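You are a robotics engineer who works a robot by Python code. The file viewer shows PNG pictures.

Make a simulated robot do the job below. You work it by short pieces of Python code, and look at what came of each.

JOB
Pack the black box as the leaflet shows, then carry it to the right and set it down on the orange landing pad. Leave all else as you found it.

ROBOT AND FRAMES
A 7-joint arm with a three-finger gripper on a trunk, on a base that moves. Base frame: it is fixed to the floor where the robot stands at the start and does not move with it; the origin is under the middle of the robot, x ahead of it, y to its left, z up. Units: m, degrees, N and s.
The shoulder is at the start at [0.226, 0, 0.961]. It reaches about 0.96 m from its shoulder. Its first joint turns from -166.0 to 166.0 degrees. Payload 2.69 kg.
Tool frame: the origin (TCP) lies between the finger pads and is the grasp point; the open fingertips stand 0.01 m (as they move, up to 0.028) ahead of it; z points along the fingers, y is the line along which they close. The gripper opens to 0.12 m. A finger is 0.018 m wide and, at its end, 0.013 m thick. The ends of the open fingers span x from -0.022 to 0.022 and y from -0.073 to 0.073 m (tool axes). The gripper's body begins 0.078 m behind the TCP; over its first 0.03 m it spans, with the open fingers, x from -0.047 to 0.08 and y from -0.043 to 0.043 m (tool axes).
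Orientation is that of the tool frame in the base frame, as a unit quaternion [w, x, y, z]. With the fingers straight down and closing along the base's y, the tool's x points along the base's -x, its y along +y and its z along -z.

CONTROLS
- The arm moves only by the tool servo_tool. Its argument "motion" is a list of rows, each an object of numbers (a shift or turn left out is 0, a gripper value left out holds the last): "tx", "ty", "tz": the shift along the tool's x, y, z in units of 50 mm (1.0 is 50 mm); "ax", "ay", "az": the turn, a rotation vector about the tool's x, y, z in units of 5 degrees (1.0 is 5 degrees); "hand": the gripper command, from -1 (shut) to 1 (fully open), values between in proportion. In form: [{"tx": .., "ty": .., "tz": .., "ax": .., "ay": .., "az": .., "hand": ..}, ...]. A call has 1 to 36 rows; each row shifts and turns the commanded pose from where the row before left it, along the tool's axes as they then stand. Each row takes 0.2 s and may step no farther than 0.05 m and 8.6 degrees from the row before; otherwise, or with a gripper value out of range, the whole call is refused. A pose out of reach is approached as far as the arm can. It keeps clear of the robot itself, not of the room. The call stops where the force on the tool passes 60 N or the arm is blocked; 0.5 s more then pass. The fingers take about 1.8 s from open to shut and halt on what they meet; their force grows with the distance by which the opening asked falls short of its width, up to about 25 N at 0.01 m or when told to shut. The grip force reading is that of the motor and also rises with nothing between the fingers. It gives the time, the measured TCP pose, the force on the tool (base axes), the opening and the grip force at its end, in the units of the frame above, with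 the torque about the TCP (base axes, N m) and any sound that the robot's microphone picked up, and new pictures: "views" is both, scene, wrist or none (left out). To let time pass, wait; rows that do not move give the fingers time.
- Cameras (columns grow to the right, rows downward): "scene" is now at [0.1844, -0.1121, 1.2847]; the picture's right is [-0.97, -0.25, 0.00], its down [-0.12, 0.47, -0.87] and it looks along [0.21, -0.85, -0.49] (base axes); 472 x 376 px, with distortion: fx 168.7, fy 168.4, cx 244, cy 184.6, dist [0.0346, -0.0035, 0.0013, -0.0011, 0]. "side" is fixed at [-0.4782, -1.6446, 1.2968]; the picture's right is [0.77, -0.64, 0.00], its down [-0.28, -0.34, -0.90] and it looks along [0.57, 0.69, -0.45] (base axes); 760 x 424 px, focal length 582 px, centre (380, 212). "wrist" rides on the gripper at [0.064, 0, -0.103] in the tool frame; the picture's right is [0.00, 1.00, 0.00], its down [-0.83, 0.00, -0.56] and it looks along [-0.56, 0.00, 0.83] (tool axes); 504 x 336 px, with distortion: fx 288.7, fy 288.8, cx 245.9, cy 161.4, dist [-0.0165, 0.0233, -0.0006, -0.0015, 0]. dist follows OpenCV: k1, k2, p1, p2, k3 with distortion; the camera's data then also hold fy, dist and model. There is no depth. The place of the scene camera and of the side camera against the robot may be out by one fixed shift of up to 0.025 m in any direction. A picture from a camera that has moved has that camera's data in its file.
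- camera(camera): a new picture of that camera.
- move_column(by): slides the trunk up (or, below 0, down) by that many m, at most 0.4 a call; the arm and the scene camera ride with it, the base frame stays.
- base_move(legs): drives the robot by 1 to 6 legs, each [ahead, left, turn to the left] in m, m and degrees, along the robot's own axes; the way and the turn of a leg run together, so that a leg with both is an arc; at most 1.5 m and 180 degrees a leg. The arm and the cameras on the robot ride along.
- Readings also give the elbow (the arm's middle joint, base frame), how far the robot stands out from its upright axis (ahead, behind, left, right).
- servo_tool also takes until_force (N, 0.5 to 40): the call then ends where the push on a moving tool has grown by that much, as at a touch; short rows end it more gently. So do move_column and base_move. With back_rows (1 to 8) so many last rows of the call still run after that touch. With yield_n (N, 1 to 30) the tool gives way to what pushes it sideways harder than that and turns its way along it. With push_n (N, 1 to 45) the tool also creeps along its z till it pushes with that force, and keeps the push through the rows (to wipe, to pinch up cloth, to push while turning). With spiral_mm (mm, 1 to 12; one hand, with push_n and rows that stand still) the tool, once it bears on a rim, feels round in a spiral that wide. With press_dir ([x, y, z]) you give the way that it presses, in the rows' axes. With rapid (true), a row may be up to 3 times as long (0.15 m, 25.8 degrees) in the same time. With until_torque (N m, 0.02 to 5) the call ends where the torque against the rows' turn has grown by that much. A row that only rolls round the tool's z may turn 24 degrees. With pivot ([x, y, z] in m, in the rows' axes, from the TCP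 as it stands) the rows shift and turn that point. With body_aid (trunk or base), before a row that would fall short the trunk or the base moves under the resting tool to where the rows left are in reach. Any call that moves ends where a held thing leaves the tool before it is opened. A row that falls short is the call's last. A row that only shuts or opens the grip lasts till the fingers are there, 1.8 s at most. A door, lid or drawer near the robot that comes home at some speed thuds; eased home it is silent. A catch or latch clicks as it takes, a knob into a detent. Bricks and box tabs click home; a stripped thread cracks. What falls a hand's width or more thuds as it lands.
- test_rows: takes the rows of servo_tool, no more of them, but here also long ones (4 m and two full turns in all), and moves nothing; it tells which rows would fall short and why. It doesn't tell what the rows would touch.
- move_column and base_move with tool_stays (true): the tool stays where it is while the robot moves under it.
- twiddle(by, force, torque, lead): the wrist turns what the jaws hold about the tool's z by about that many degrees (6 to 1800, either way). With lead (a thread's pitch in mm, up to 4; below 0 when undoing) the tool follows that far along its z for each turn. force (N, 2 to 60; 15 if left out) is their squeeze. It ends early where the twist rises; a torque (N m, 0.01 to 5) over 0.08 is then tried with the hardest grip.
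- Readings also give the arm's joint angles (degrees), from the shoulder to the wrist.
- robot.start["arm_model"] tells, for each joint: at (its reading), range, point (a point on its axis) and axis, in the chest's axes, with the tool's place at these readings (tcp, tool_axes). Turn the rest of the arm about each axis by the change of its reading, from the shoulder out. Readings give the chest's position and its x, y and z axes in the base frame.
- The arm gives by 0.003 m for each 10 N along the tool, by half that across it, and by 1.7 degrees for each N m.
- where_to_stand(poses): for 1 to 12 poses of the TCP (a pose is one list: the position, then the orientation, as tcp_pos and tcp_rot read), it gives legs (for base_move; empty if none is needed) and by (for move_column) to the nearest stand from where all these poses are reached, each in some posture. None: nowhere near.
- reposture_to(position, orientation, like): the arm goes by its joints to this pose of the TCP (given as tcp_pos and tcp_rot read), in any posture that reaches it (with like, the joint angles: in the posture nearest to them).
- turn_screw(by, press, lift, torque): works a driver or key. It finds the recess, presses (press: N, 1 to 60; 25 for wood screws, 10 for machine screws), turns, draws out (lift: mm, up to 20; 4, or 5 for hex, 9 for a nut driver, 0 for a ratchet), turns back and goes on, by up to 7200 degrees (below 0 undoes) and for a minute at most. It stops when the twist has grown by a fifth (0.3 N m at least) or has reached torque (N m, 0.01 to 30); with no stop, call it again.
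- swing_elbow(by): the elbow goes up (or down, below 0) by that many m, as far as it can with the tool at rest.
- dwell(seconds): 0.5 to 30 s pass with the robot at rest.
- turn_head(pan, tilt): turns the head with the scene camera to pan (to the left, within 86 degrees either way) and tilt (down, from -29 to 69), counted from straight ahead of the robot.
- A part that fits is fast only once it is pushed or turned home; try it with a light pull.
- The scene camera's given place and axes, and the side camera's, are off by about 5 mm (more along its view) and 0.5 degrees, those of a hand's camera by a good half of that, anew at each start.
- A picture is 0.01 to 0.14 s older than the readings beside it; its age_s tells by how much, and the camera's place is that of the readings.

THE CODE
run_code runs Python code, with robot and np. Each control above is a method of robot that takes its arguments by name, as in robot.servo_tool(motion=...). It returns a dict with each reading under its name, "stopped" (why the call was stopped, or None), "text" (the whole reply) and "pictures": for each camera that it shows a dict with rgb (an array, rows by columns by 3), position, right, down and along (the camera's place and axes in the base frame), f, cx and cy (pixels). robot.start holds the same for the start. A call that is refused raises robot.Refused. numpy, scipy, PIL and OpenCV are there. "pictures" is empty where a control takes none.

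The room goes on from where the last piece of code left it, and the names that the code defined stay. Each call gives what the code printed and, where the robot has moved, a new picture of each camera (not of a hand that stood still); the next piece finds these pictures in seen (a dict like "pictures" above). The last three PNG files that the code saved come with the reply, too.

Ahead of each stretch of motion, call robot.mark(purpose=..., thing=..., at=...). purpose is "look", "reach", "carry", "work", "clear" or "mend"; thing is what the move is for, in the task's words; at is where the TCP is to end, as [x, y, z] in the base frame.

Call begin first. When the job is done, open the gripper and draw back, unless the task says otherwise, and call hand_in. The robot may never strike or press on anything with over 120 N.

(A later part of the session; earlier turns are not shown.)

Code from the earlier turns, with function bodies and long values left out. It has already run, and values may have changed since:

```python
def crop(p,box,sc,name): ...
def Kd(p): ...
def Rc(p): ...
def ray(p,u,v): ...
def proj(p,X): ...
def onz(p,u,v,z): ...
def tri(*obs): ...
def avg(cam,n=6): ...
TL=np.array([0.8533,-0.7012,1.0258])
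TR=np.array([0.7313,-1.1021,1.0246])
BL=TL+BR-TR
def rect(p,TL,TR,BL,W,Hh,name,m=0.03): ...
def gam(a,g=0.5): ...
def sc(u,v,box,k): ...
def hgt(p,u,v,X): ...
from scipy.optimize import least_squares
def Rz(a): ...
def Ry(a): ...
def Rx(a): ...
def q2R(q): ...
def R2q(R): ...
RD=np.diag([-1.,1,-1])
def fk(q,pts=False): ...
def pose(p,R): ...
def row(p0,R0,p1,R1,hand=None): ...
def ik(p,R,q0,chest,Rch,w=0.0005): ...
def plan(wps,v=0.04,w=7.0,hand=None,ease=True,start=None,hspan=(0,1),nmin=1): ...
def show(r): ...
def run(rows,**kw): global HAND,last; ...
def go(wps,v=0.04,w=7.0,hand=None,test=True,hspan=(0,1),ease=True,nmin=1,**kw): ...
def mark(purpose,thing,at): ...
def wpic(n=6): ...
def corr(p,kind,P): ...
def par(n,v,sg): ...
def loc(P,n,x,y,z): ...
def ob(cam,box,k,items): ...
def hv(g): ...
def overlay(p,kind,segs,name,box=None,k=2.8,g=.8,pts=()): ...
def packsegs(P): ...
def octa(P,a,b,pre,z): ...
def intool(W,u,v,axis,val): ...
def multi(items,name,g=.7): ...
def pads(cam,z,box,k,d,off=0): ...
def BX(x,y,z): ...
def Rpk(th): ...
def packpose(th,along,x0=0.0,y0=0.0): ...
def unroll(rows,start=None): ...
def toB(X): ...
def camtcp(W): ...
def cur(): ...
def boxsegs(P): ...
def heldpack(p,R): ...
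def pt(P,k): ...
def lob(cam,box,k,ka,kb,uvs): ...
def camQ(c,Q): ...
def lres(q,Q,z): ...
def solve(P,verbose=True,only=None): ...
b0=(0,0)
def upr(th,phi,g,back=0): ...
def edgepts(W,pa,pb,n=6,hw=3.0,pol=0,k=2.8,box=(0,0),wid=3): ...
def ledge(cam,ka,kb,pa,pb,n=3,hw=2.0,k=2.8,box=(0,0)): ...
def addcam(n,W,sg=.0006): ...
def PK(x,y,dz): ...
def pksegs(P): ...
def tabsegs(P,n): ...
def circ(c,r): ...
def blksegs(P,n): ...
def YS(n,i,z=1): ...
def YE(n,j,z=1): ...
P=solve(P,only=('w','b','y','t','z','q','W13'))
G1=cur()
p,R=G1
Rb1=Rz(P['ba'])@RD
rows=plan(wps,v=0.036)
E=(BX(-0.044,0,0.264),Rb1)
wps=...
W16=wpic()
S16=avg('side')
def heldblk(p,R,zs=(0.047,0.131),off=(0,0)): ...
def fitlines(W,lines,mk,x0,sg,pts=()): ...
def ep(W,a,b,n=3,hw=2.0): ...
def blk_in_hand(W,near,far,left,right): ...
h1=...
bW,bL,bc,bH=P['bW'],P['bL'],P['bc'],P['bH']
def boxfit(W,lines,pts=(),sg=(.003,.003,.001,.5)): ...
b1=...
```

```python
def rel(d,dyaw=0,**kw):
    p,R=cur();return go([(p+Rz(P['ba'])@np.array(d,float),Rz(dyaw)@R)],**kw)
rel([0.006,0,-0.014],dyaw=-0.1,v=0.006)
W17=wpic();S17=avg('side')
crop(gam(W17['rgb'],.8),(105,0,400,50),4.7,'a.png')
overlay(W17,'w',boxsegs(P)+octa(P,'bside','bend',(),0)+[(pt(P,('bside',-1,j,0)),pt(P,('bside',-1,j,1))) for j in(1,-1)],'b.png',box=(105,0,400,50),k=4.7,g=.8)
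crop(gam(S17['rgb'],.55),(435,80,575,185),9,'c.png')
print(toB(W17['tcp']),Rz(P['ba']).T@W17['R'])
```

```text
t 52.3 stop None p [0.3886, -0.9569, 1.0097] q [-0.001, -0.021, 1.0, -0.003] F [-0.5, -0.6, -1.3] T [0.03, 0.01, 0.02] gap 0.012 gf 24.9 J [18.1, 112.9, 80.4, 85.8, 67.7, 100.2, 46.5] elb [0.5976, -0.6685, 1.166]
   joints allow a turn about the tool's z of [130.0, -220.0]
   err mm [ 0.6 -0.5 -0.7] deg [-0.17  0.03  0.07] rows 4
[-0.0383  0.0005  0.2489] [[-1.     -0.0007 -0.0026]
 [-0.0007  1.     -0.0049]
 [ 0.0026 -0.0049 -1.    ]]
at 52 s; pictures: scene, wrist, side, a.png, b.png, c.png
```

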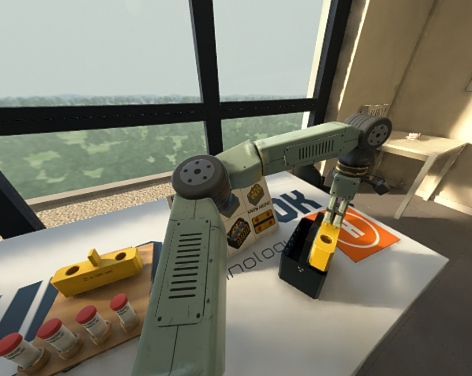

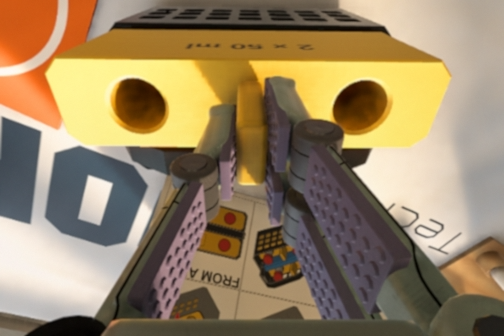

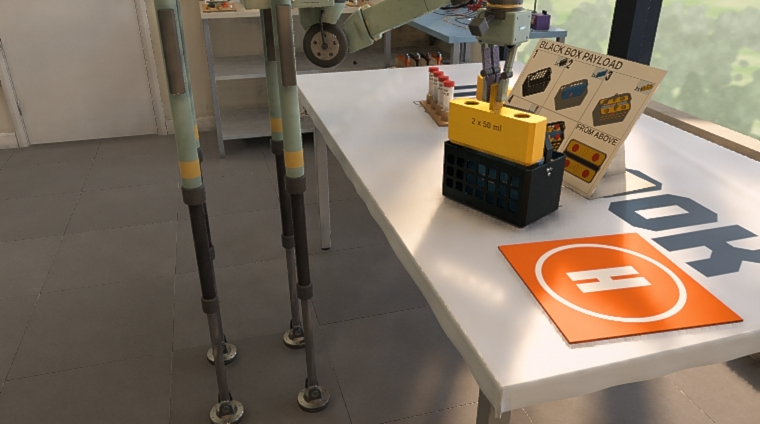

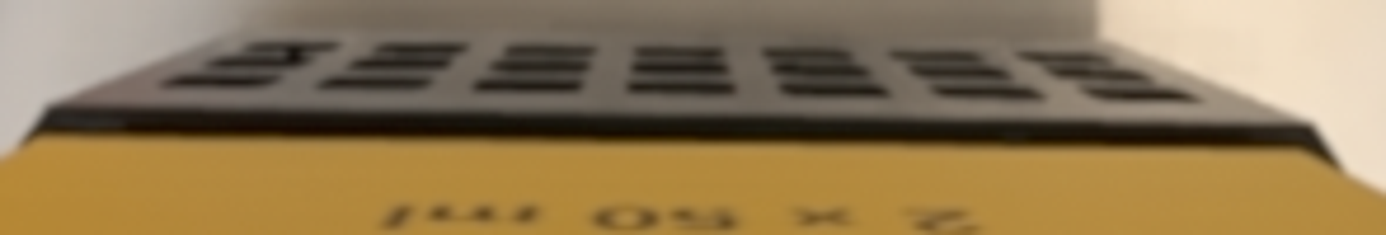

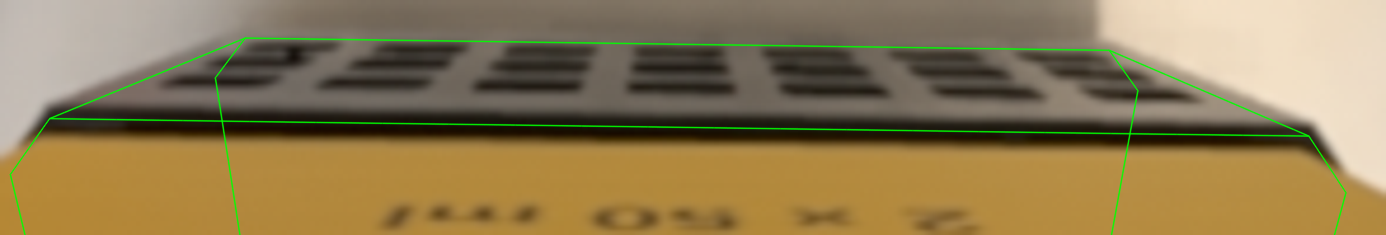

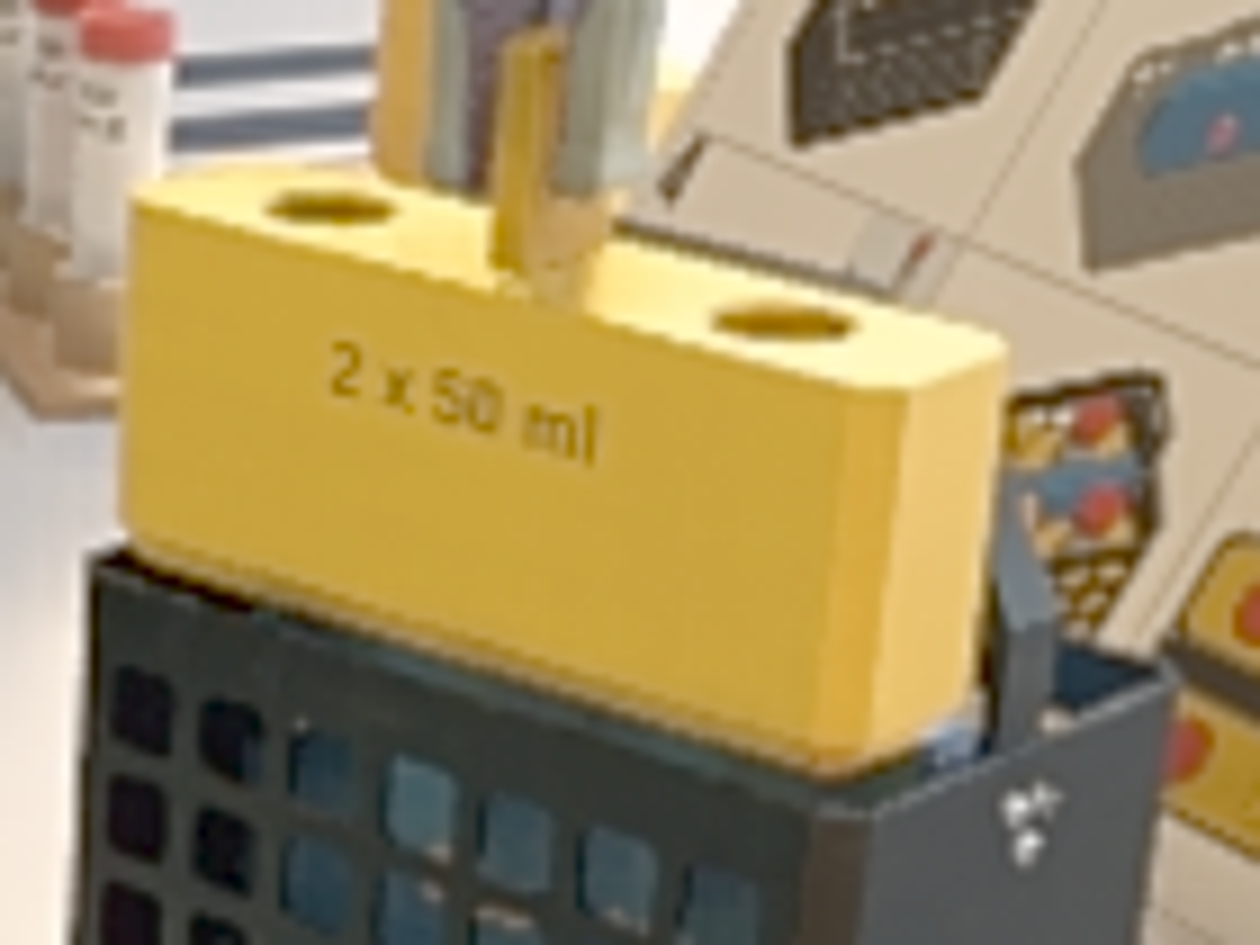

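```python
def edge_by_len(W,uvA,uvB,Lg):
    c=corr(W,'w',P);a=W['R'].T@ray(c,*uvA)[1];b=W['R'].T@ray(c,*uvB)[1];a/=a[2];b/=b[2];z=Lg/np.linalg.norm(a-b);o=W['R'].T@(c['position']-W['tcp']);return o+a*z,o+b*z
bx=(105,0)
print('block',edge_by_len(W17,sc(36,135,bx,4.7),sc(1301,149,bx,4.7),2*(P['yL']-P['yc'])))
print('rim',edge_by_len(W17,sc(50,104,bx,4.7),sc(1312,124,bx,4.7),2*(bL-bc)))
print('top',edge_by_len(W17,sc(157,162,b0,2.8),sc(1240,171,b0,2.8),2*(P['yL']-P['yc'])))
for uv in edgepts(W17,(60,135),(1280,149),4,k=4.7,box=bx): print('blk',uv,intool(W17,*uv,2,0.121))
for uv in edgepts(W17,(70,104),(1290,124),4,k=4.7,box=bx): print('rim',uv,intool(W17,*uv,2,0.132))
print(W17['R'].T@(corr(W17,'w',P)['position']-W17['tcp']))
```

```text
block (array([ 0.0265, -0.0956,  0.1187]), array([0.0267, 0.0927, 0.1187]))
rim (array([ 0.0287, -0.0983,  0.1329]), array([0.0281, 0.0996, 0.1329]))
top (array([ 0.0252, -0.0946,  0.0444]), array([0.0257, 0.0937, 0.0444]))
blk [127.6466  28.5425] [ 0.0261 -0.0857  0.121 ]
blk [207.2518  29.256 ] [ 0.0262 -0.0297  0.121 ]
blk [286.8546  30.1695] [0.0263 0.0265 0.121 ]
blk [366.4574  31.083 ] [0.0263 0.0831 0.121 ]
rim [129.7717  22.0978] [ 0.0286 -0.0873  0.132 ]
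rim [209.3762  23.3028] [ 0.0285 -0.0292  0.132 ]
rim [288.9806  24.5078] [0.0283 0.0292 0.132 ]
rim [368.5835  25.8128] [0.0281 0.0881 0.132 ]
[ 0.0618 -0.0028 -0.0999]
at 52 s; pictures: none, as the robot has not moved
```

```python
p,R=cur();Bz=Rz(P['ba'])
R=Rx(0.15)@R
a=p+Bz@[0.0012,0.0016,-0.004]
go([(a,R),(a-[0,0,0.041],R)],v=0.004,ease=False,until_force=7)
W18=wpic();S18=avg('side');H18=avg('scene')
overlay(W18,'w',boxsegs(P)+pksegs(P)[:2],'a.png',g=.6)
crop(gam(H18['rgb'],.5),(270,170,400,305),7,'b.png')
crop(gam(S18['rgb'],.55),(435,80,575,235),7,'c.png')
print(toB(W18['tcp']),Rz(P['ba']).T@W18['R'])
```

```text
t 55.2 stop None p [0.3886, -0.9534, 0.9644] q [0.001, -0.017, 1.0, 0.0] F [-0.7, -0.2, -1.5] T [0.05, 0.06, 0.04] gap 0.012 gf 24.9 J [17.0, 109.8, 83.0, 90.0, 70.2, 96.7, 45.4] elb [0.6058, -0.6694, 1.1463]
   joints allow a turn about the tool's z of [130.0, -220.0]
   err mm [ 0.1 -0.9  1.2] deg [ 0.19 -0.36 -0.47] rows 12
[-0.037   0.0012  0.2051] [[-1.      0.0075  0.0038]
 [ 0.0075  1.      0.0008]
 [-0.0038  0.0008 -1.    ]]
at 55 s; pictures: scene, wrist, side, a.png, b.png, c.png
```

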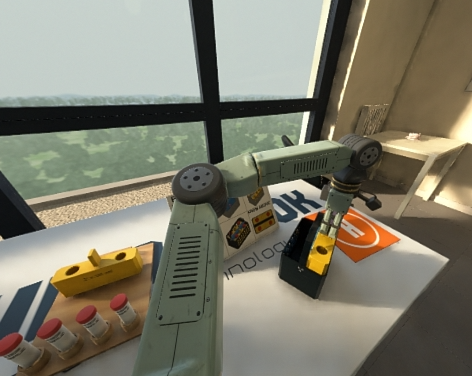

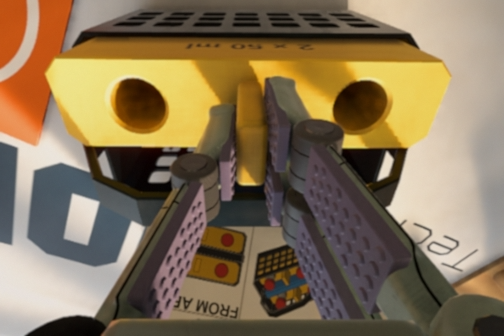

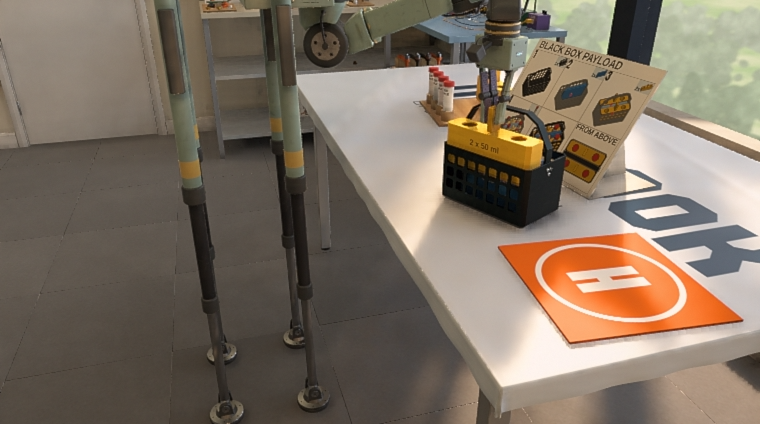

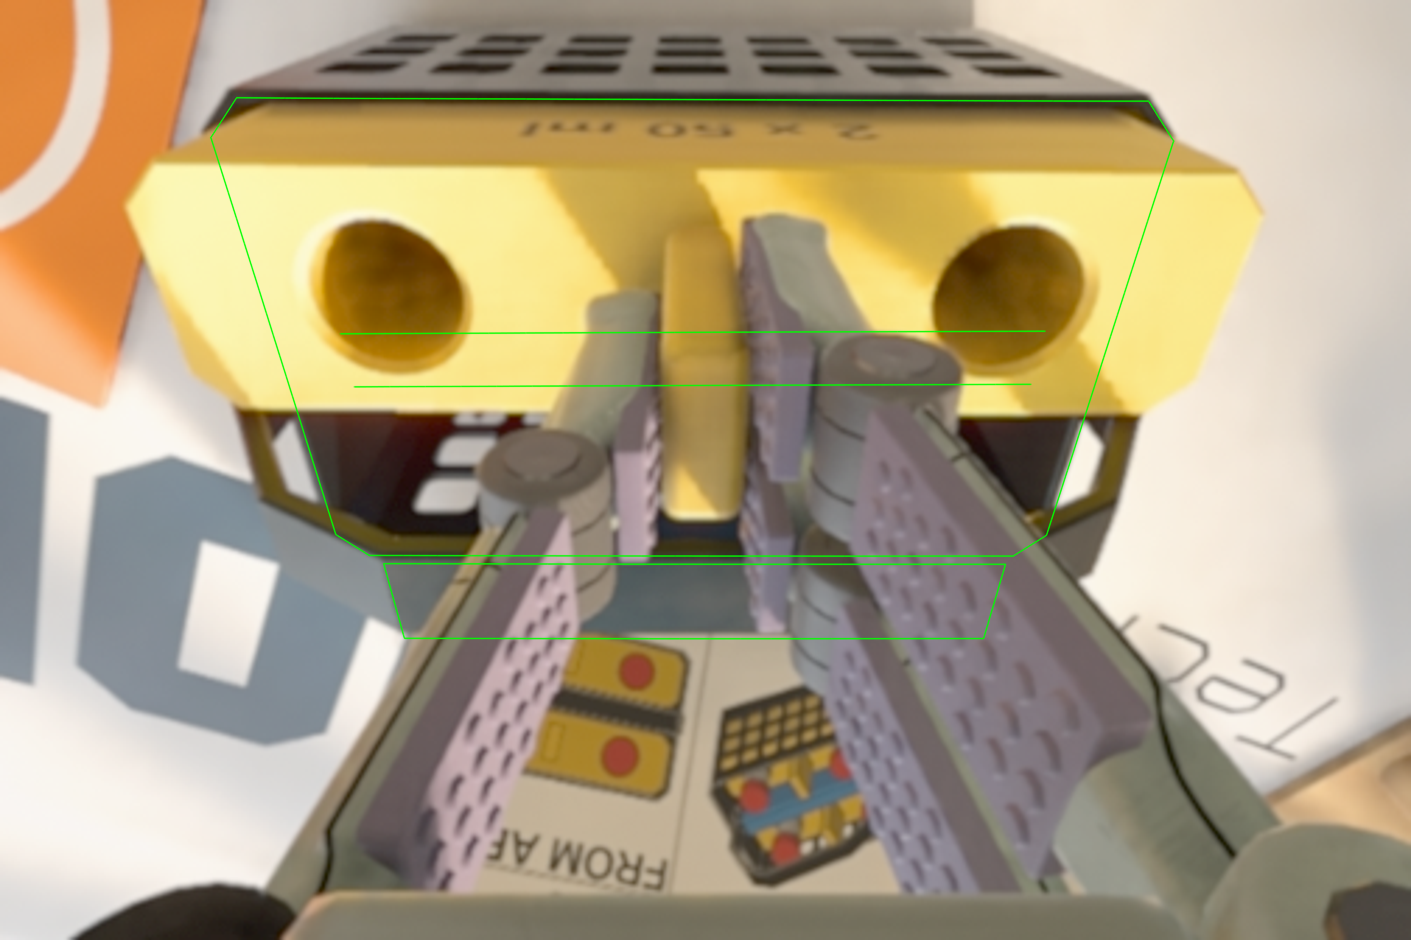

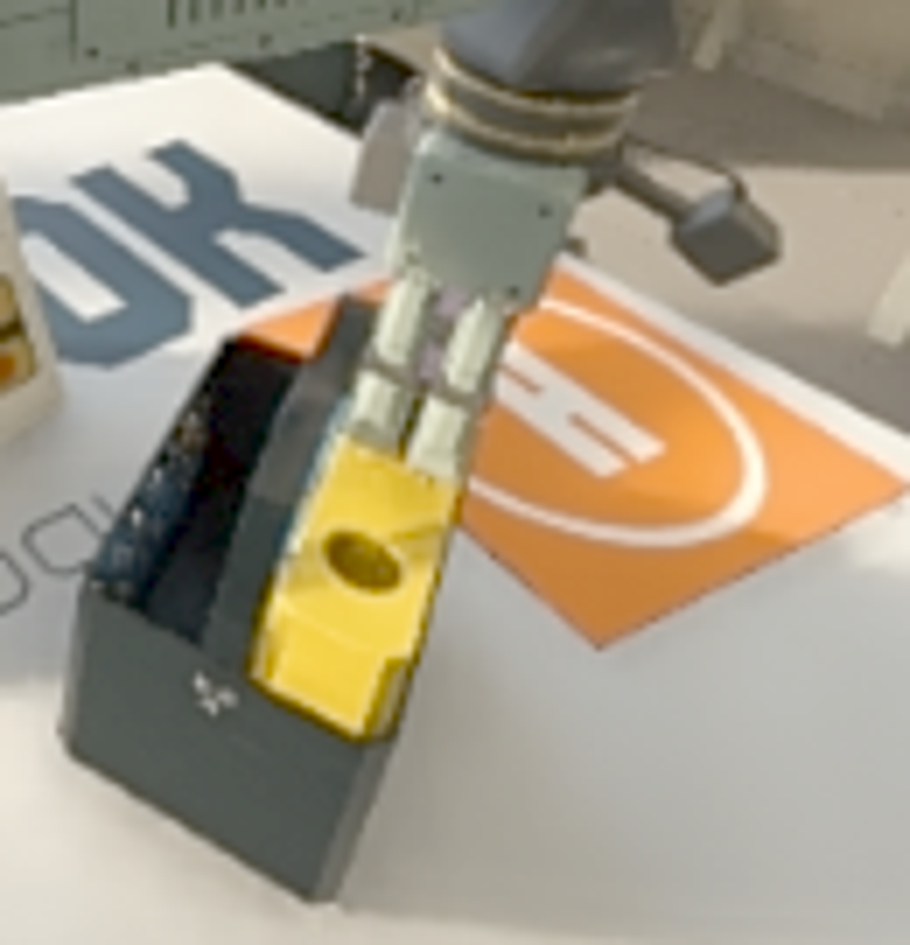

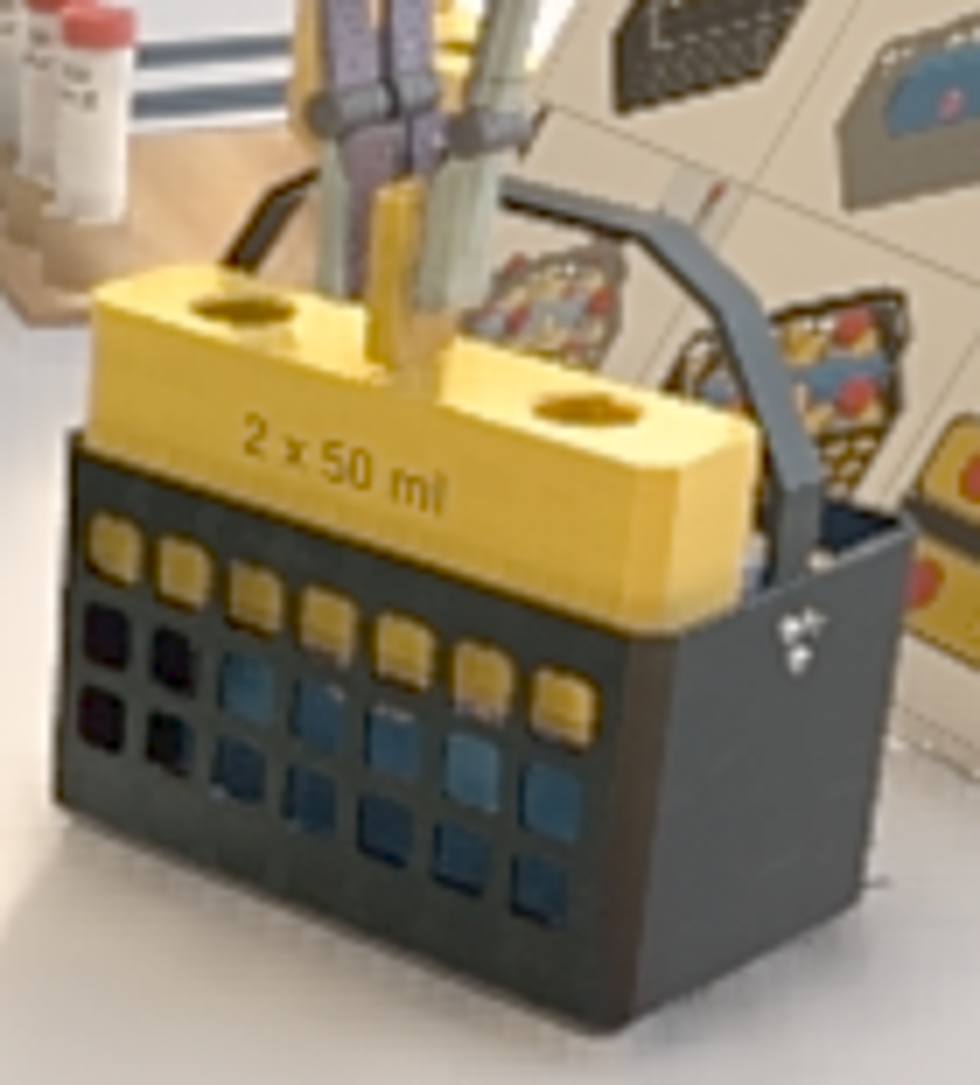

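```python
p,R=cur()
R2=Rz(0.2)@Ry(0.2)@R
go([(p+Bz@[-0.0004,0,-0.078],R2)],v=0.005,ease=False,until_force=6)
W19=wpic();S19=avg('side');H19=avg('scene')
overlay(W19,'w',boxsegs(P)+pksegs(P)[:2],'a.png',g=.6)
crop(gam(H19['rgb'],.5),(270,170,400,305),7,'b.png')
crop(gam(S19['rgb'],.55),(435,80,575,235),7,'c.png')
print(toB(W19['tcp']),Rz(P['ba']).T@W19['R'])
```

```text
t 58.9 stop None p [0.3897, -0.9524, 0.8855] q [0.0, -0.018, 1.0, 0.001] F [0.3, -0.6, -1.6] T [-0.02, -0.02, 0.0] gap 0.012 gf 24.7 J [16.2, 104.3, 88.4, 95.0, 75.6, 90.4, 43.2] elb [0.6184, -0.6692, 1.1138]
   joints allow a turn about the tool's z of [130.0, -220.0]
   err mm [ 0.8  2.6 -0.7] deg [ 0.09 -0.11 -0.01] rows 16
[-0.0365  0.0038  0.1264] [[-1.      0.0043  0.0024]
 [ 0.0043  1.      0.0025]
 [-0.0023  0.0025 -1.    ]]
at 59 s; pictures: scene, wrist, side, a.png, b.png, c.png
```

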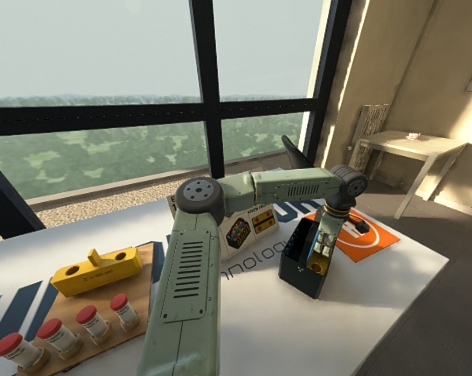

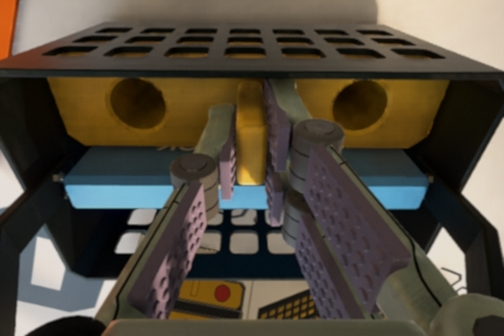

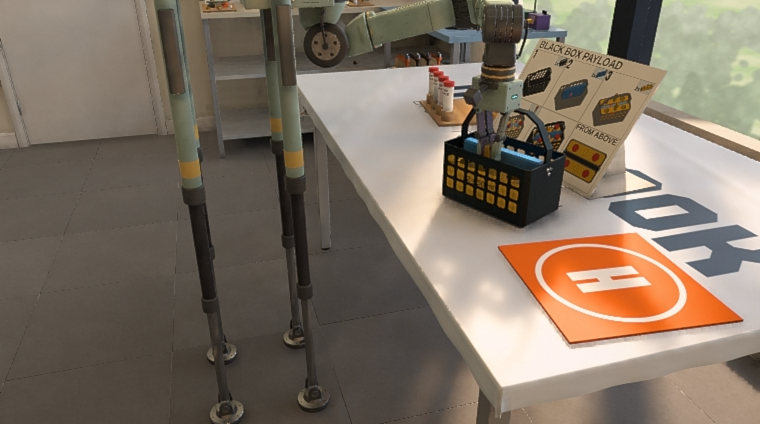

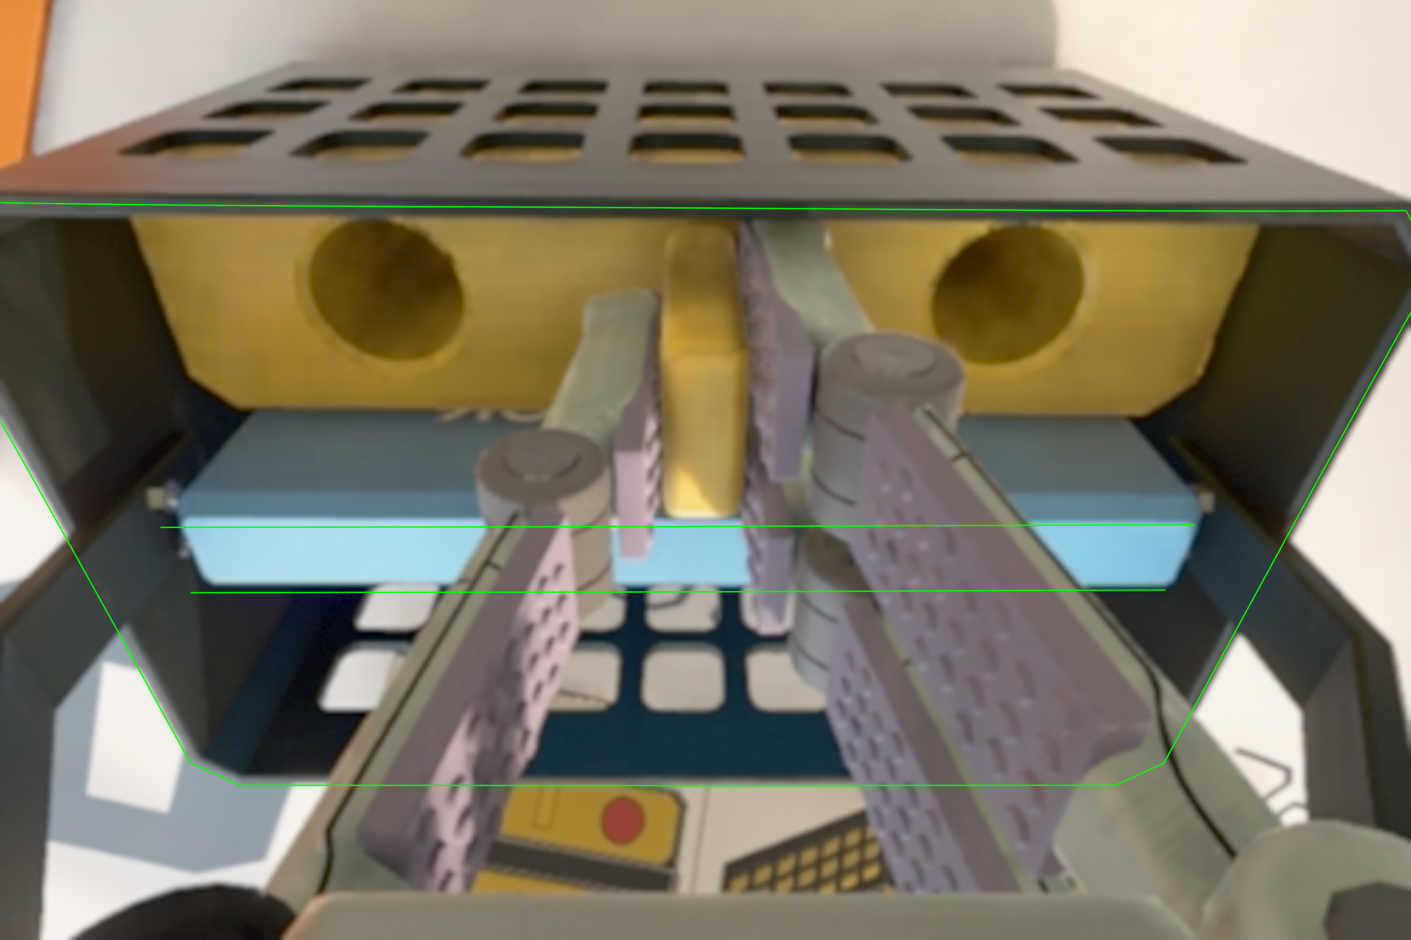

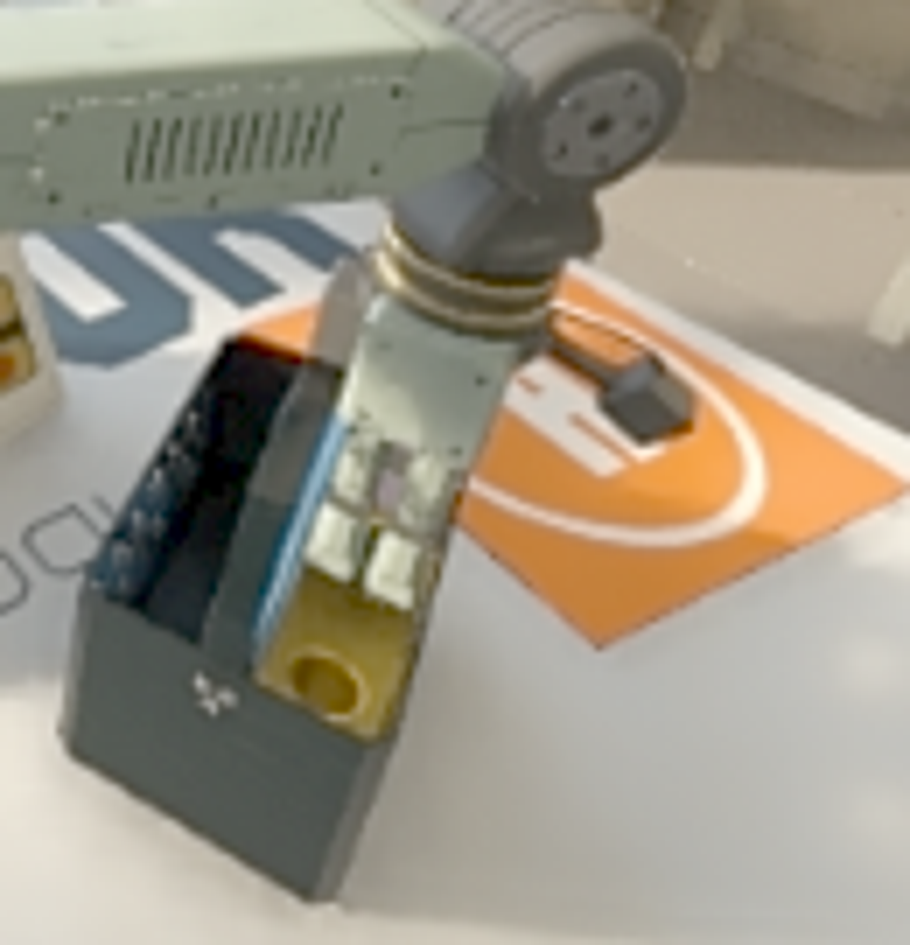

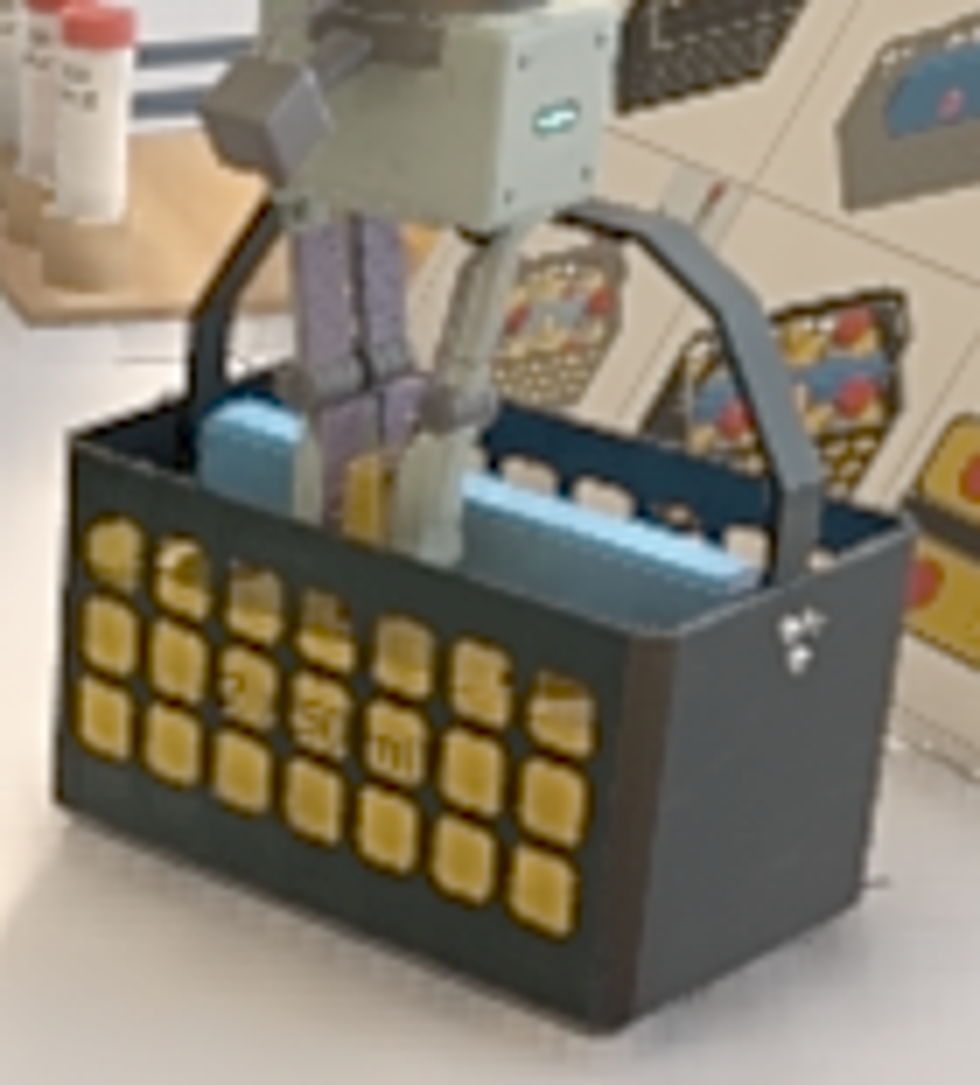

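```python
run([{'tz':0.001/0.05}]*5,until_force=2.5)
mark('clear','first yellow tube carrier',BX(-0.04,0,0.25))
run([{'hand':hv(0.035)}])
W20=wpic()
overlay(W20,'w',boxsegs(P)+pksegs(P)[:2],'a.png',g=.6)
print(toB(W20['tcp']))
```

```text
t 60.8 stop stopped in row 5: the force on the tool changed by as much as was asked; the commanded pose now lies on the row's line, as far along as the tool got p [0.3874, -0.9538, 0.8833] q [0.0, -0.018, 1.0, 0.001] F [0.4, -0.6, -0.3] T [0.05, 0.04, 0.03] gap 0.012 gf 24.6 J [16.4, 104.1, 88.7, 94.9, 75.8, 90.2, 43.2] elb [0.6143, -0.6727, 1.1081]
   joints allow a turn about the tool's z of [130.0, -220.0]
   stopped in row 5 the force on the tool changed by as much as was asked; the commanded pose now lies on the row's line, as far along as the tool got
t 61.5 stop None p [0.3874, -0.9538, 0.8833] q [0.0, -0.018, 1.0, 0.001] F [-0.1, -0.6, -0.2] T [0.0, 0.02, -0.04] gap 0.0346 gf 0.0 J [16.4, 104.1, 88.7, 94.9, 75.8, 90.2, 43.2] elb [0.6143, -0.6727, 1.1081]
   mean force [-0.06, 0.33, 0.39]
   joints allow a turn about the tool's z of [130.0, -220.0]
[-0.0375  0.0029  0.1239]
at 62 s; pictures: scene, wrist, side, a.png
```

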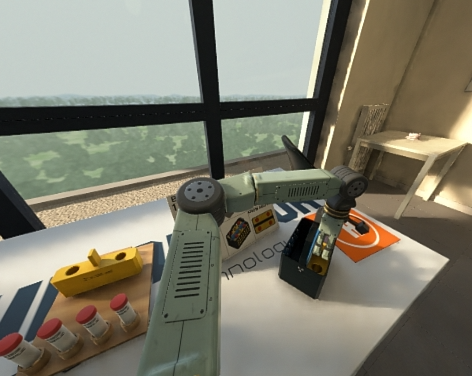

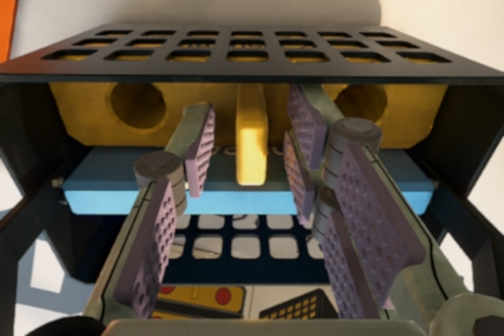

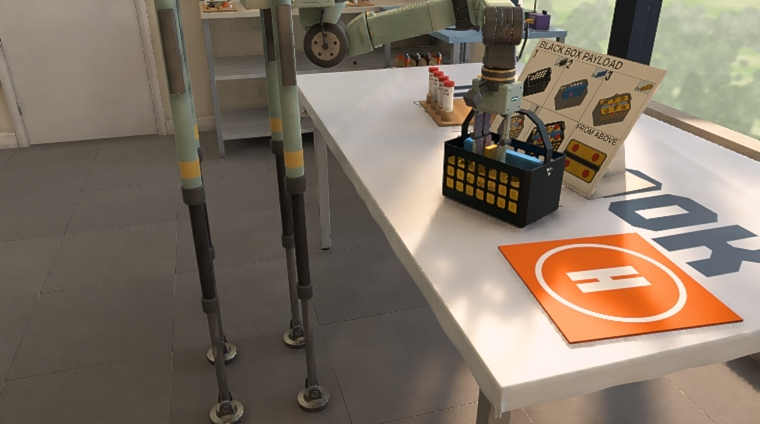

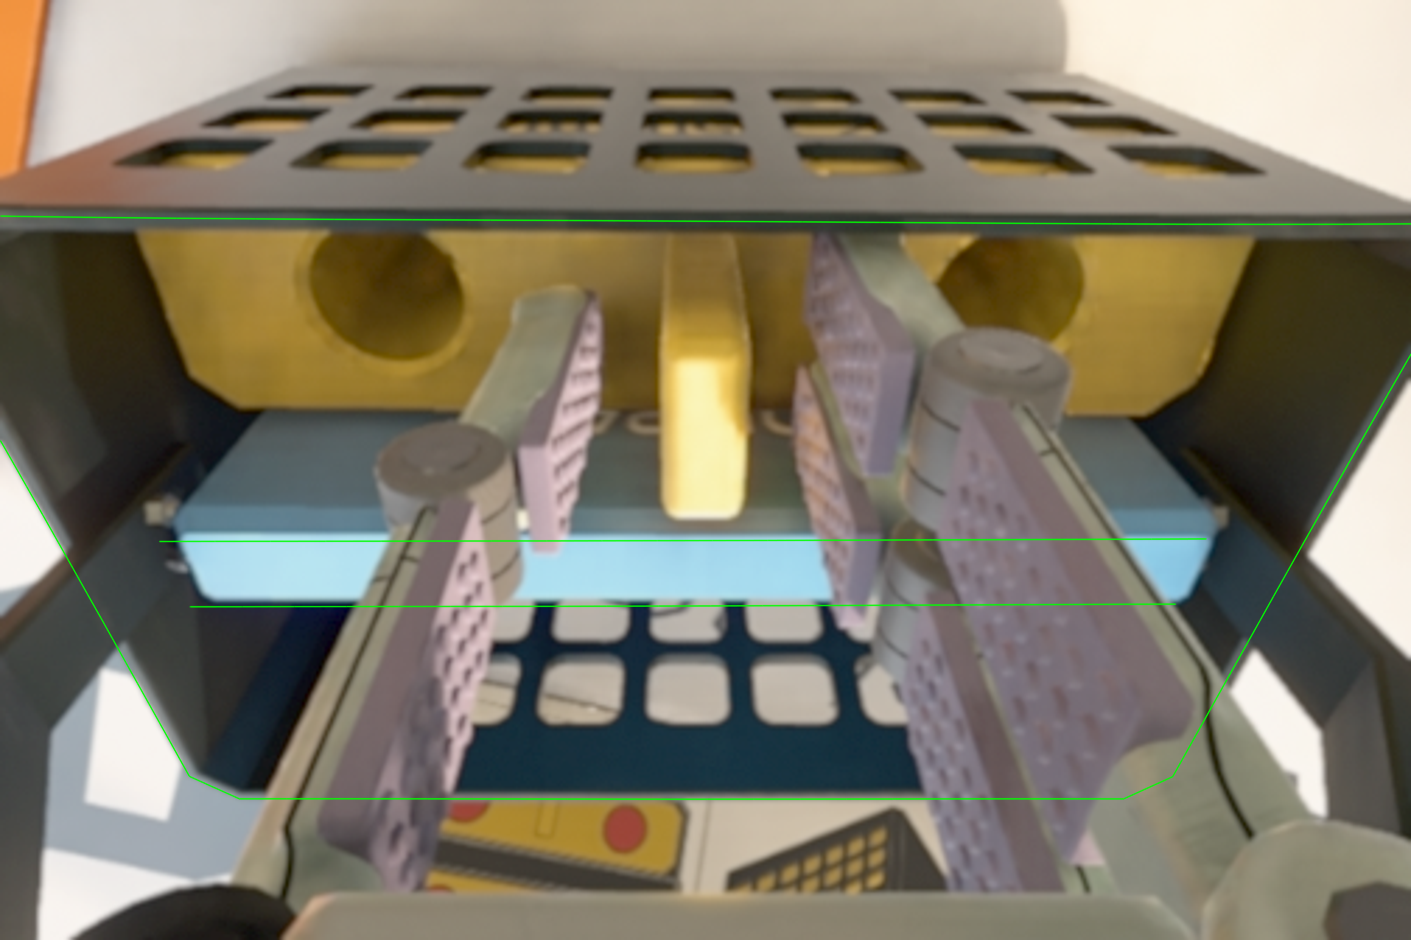

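```python
p,R=cur()
T2=pt(P,('tab','y2',0,0));R2=Rz(P['y2a']+180)@RD
go([(p+[0,0,0.04],Rb1),(p+[-0.006,0,0.125],Rb1)],v=0.025)
mark('reach','second yellow tube carrier',T2)
go([([0.43,-0.83,1.03],Rz(25)@RD),([0.65,-0.58,1.02],Rz(85)@RD),([0.87,-0.495,0.985],Rz(135)@RD),(T2+[0,0,0.055],R2)],v=0.04,w=7.5,hand=hv(0.045))
W21=wpic()
overlay(W21,'w',blksegs(P,'y2')+[circ(pt(P,('v',i)),P['vr']) for i in range(4)],'a.png')
```

```text
t 63.4 stop None p [0.3839, -0.9524, 1.0073] q [-0.003, -0.022, 1.0, -0.001] F [0.3, 0.9, 0.2] T [0.0, 0.02, -0.01] gap 0.0346 gf 0.1 J [18.2, 112.7, 80.4, 86.3, 67.4, 100.0, 45.6] elb [0.597, -0.6674, 1.1642]
   joints allow a turn about the tool's z of [130.0, -220.0]
   err mm [ 2.4 -0.3 -0.6] deg [-0.09  0.29  0.27] rows 7
t 68.3 stop None p [0.9468, -0.4941, 0.9475] q [-0.001, 0.964, -0.266, -0.001] F [0.0, -0.3, -0.1] T [0.03, 0.0, -0.02] gap 0.0437 gf 0.0 J [-56.8, 104.9, 83.5, 78.4, 76.7, 99.2, -15.9] elb [0.6762, -0.2618, 1.117]
   joints allow a turn about the tool's z of [190.0, -160.0]
   err mm [0.3 2.6 2.8] deg [ 0.17 -0.03 -0.3 ] rows 22
at 68 s; pictures: scene, wrist, side, a.png
```

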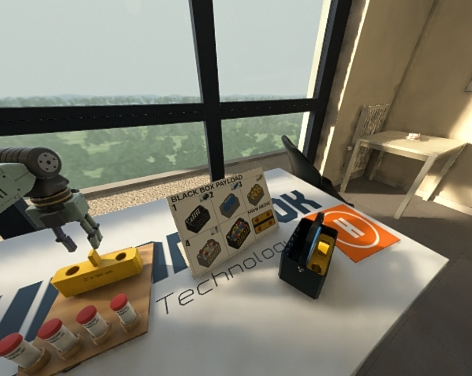

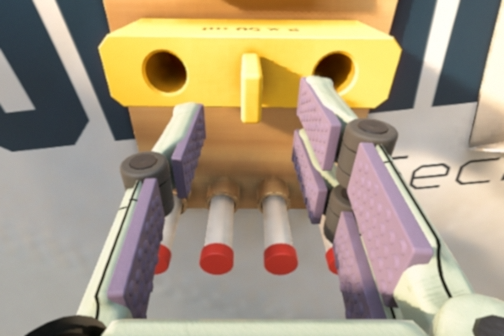

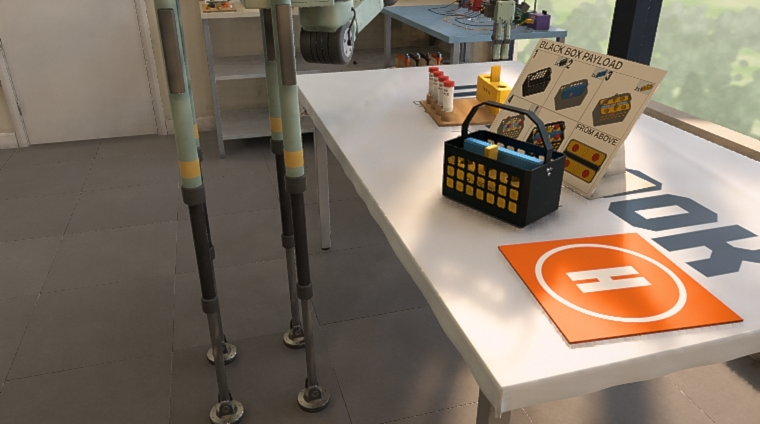

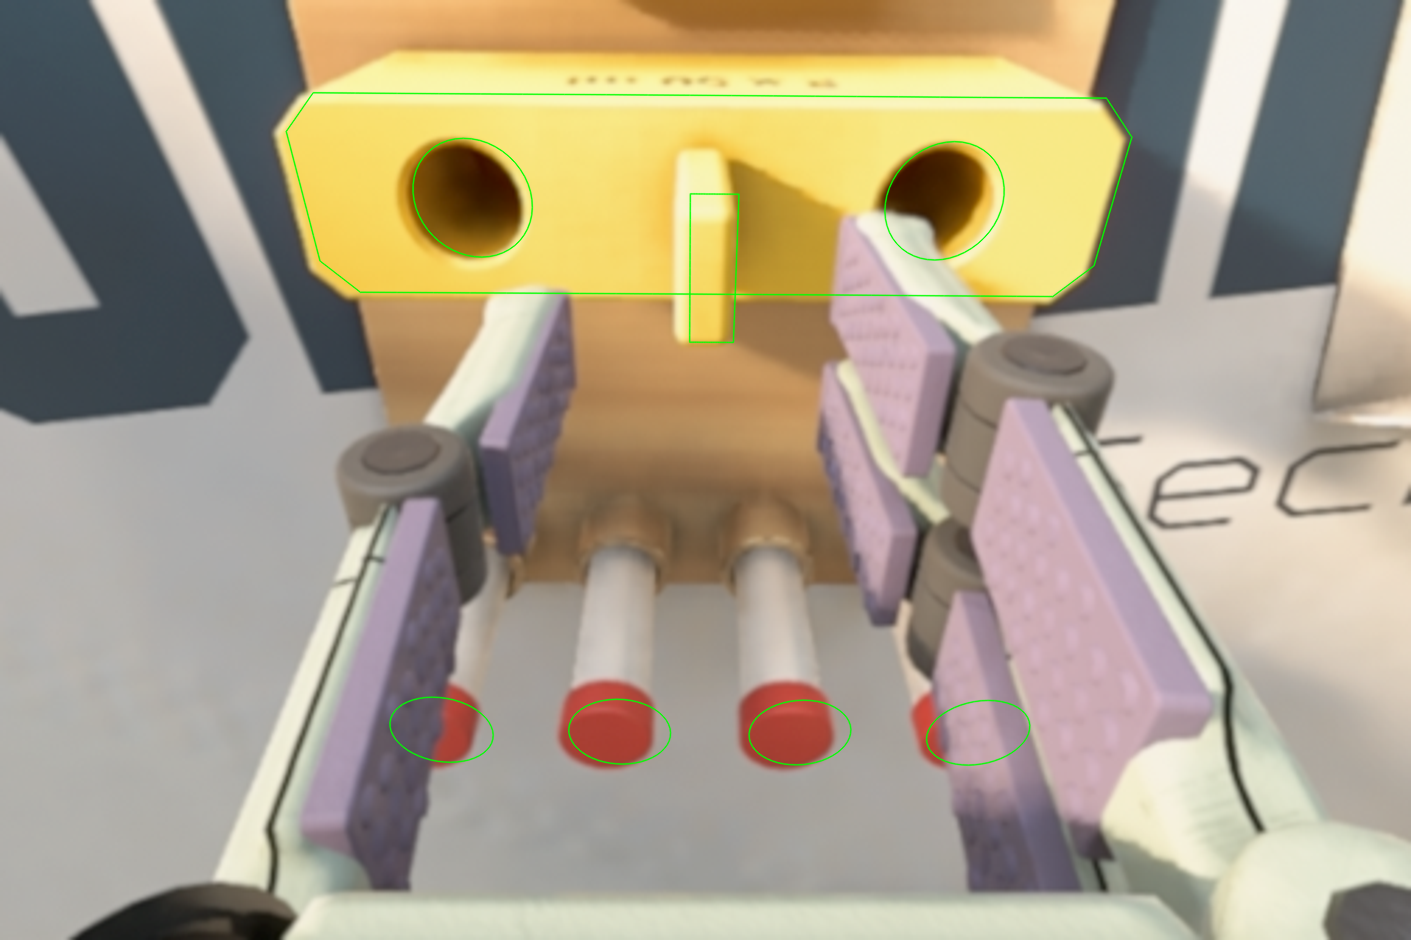

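```python
def blk_in_hand(W,near,far,left,right,z0=.046):
    W_,L_=P['yW'],P['yL']
    lines=[([W_,-.1,0],[W_,.1,0],ep(W,*near,5)),([-W_,-.1,0],[-W_,.1,0],sum([ep(W,*f_,2) for f_ in far],[])),([.02,-L_,0],[-.02,-L_,0],ep(W,*left)),([.02,L_,0],[-.02,L_,0],ep(W,*right))]
    return fitlines(W,lines,lambda x:(W['tcp']+W['R']@x[:3],W['R']@Rz(x[3])),[0,0,z0,0],[.005,.005,.004,2])
h=blk_in_hand(W21,((330,95),(1080,102)),[((365,298),(480,298)),((585,299),(660,299))],((277,142),(307,262)),((1126,150),(1095,258)),z0=.105)
print(h)
p,R=cur()
tgt=p+R@(h[:3]-[-0.0005,-0.0008,0.047])
yaw=np.degrees(np.arctan2(-(R@Rz(h[3]))[0,1],(R@Rz(h[3]))[1,1]));print(tgt,yaw)
R2=Rz(yaw)@RD
go([(tgt,R2)],v=0.018,hand=hv(0.03))
run([{'hand':-1.0}])
W22=wpic()
crop(W22,(0,0,504,336),2.8,'a.png')
p,R=cur()
Rb2=Rz(P['ba']+180)@RD
E=(BX(0.045,0,0.262),Rb2)
wps=[(p+[0,0,0.06],R),(p+[-0.04,0.005,0.125],R),([0.78,-0.50,1.04],Rz(155)@RD),([0.59,-0.61,1.04],Rz(172)@RD),([0.50,-0.76,1.035],Rz(182)@RD),(BX(0.058,0.06,0.267),Rb2),E]
rows=plan(wps,v=0.036)
nL=np.cross(TR-TL,BL-TL);nL/=np.linalg.norm(nL);nL*=np.sign(nL[2])
for p_,R_ in unroll(rows): print(p_, toB(p_+R_@[-.025,0.103,.131]),'leaflet',round(min((p_+R_@np.array(q)-TL)@nL for q in([.025,.103,.131],[.025,-.103,.131],[.09,0,-.09])),3))
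print(robot.test_rows(motion=rows)['text'])
```

```text
res px [ 0.9  0.7  0.5  0.2 -0.1 -0.4 -0.4 -0.8 -0.8  0.2  0.2  0.1 -0.1 -0.1
 -0.3] sd [0.0001 0.0001 0.0002 0.1087]
[-0.0001  0.0005  0.105   0.1319]
[ 0.9478 -0.4939  0.8917] 148.88486309753472
t 69.7 stop None p [0.9472, -0.4984, 0.8893] q [0.001, 0.964, -0.265, 0.002] F [0.4, 0.4, -0.2] T [0.01, -0.01, 0.0] gap 0.0305 gf 0.1 J [-57.8, 100.7, 86.8, 82.2, 80.0, 94.3, -17.5] elb [0.6813, -0.2538, 1.0904]
   joints allow a turn about the tool's z of [190.0, -160.0]
   err mm [ 0.5 -3.  -1.4] deg [-0.22 -0.31  0.35] rows 5
t 70.6 stop None p [0.9471, -0.4984, 0.8892] q [0.001, 0.964, -0.265, 0.002] F [0.3, -0.2, -0.8] T [-0.03, -0.01, -0.01] gap 0.012 gf 24.8 J [-57.8, 100.7, 86.8, 82.2, 80.0, 94.3, -17.5] elb [0.6813, -0.2538, 1.0904]
   mean force [0.03, 0.01, -0.01]
   joints allow a turn about the tool's z of [190.0, -160.0]
[ 0.9483 -0.4969  0.9075] [0.4645 0.3614 0.0163] leaflet -0.192
[ 0.9483 -0.4969  0.9421] [0.4645 0.3614 0.0509] leaflet -0.175
[ 0.9417 -0.4956  0.9756] [0.4579 0.3629 0.0844] leaflet -0.153
[ 0.9224 -0.4928  1.0041] [0.4388 0.3666 0.1128] leaflet -0.123
[ 0.893  -0.4921  1.0215] [0.4105 0.3673 0.1303] leaflet -0.088
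[ 0.8597 -0.4936  1.0307] [0.379  0.3653 0.1395] leaflet -0.054
[ 0.8257 -0.4958  1.0366] [0.3466 0.3628 0.1455] leaflet -0.021
[ 0.7913 -0.4988  1.0397] [0.3139 0.3596 0.1486] leaflet 0.011
[ 0.7572 -0.5042  1.04  ] [0.283  0.3527 0.1489] leaflet 0.042
[ 0.7245 -0.5154  1.04  ] [0.2537 0.3399 0.1489] leaflet 0.071
[ 0.6934 -0.5307  1.04  ] [0.2259 0.3232 0.1489] leaflet 0.097
[ 0.664  -0.5489  1.04  ] [0.1997 0.3037 0.1489] leaflet 0.116
[ 0.636  -0.5693  1.04  ] [0.175  0.2821 0.1489] leaflet 0.13
[ 0.6095 -0.5915  1.04  ] [0.1519 0.2587 0.1489] leaflet 0.143
[ 0.5846 -0.6155  1.04  ] [0.1305 0.2337 0.1489] leaflet 0.154
[ 0.562  -0.6417  1.0395] [0.1102 0.2071 0.1484] leaflet 0.163
[ 0.5417 -0.6697  1.0387] [0.0921 0.1787 0.1476] leaflet 0.17
[ 0.5239 -0.6994  1.0376] [0.0764 0.1487 0.1465] leaflet 0.174
[ 0.5093 -0.7307  1.0363] [0.064  0.1169 0.1452] leaflet 0.175
[ 0.4991 -0.7637  1.0348] [0.0557 0.0835 0.1437] leaflet 0.172
[ 0.493  -0.7977  1.0331] [0.0483 0.0497 0.142 ] leaflet 0.167
[ 0.4886 -0.832   1.0311] [0.0427 0.0156 0.14  ] leaflet 0.161
[ 0.4846 -0.8663  1.0288] [ 0.0374 -0.0185  0.1377] leaflet 0.155
[ 0.4795 -0.9004  1.0264] [ 0.0311 -0.0525  0.1353] leaflet 0.149
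[ 0.4736 -0.9344  1.0236] [ 0.0238 -0.0862  0.1325] leaflet 0.144
[ 0.4706 -0.9514  1.0221] [ 0.02  -0.103  0.131] leaflet 0.141
every row is in reach
at 71 s; pictures: scene, wrist, side, a.png
```

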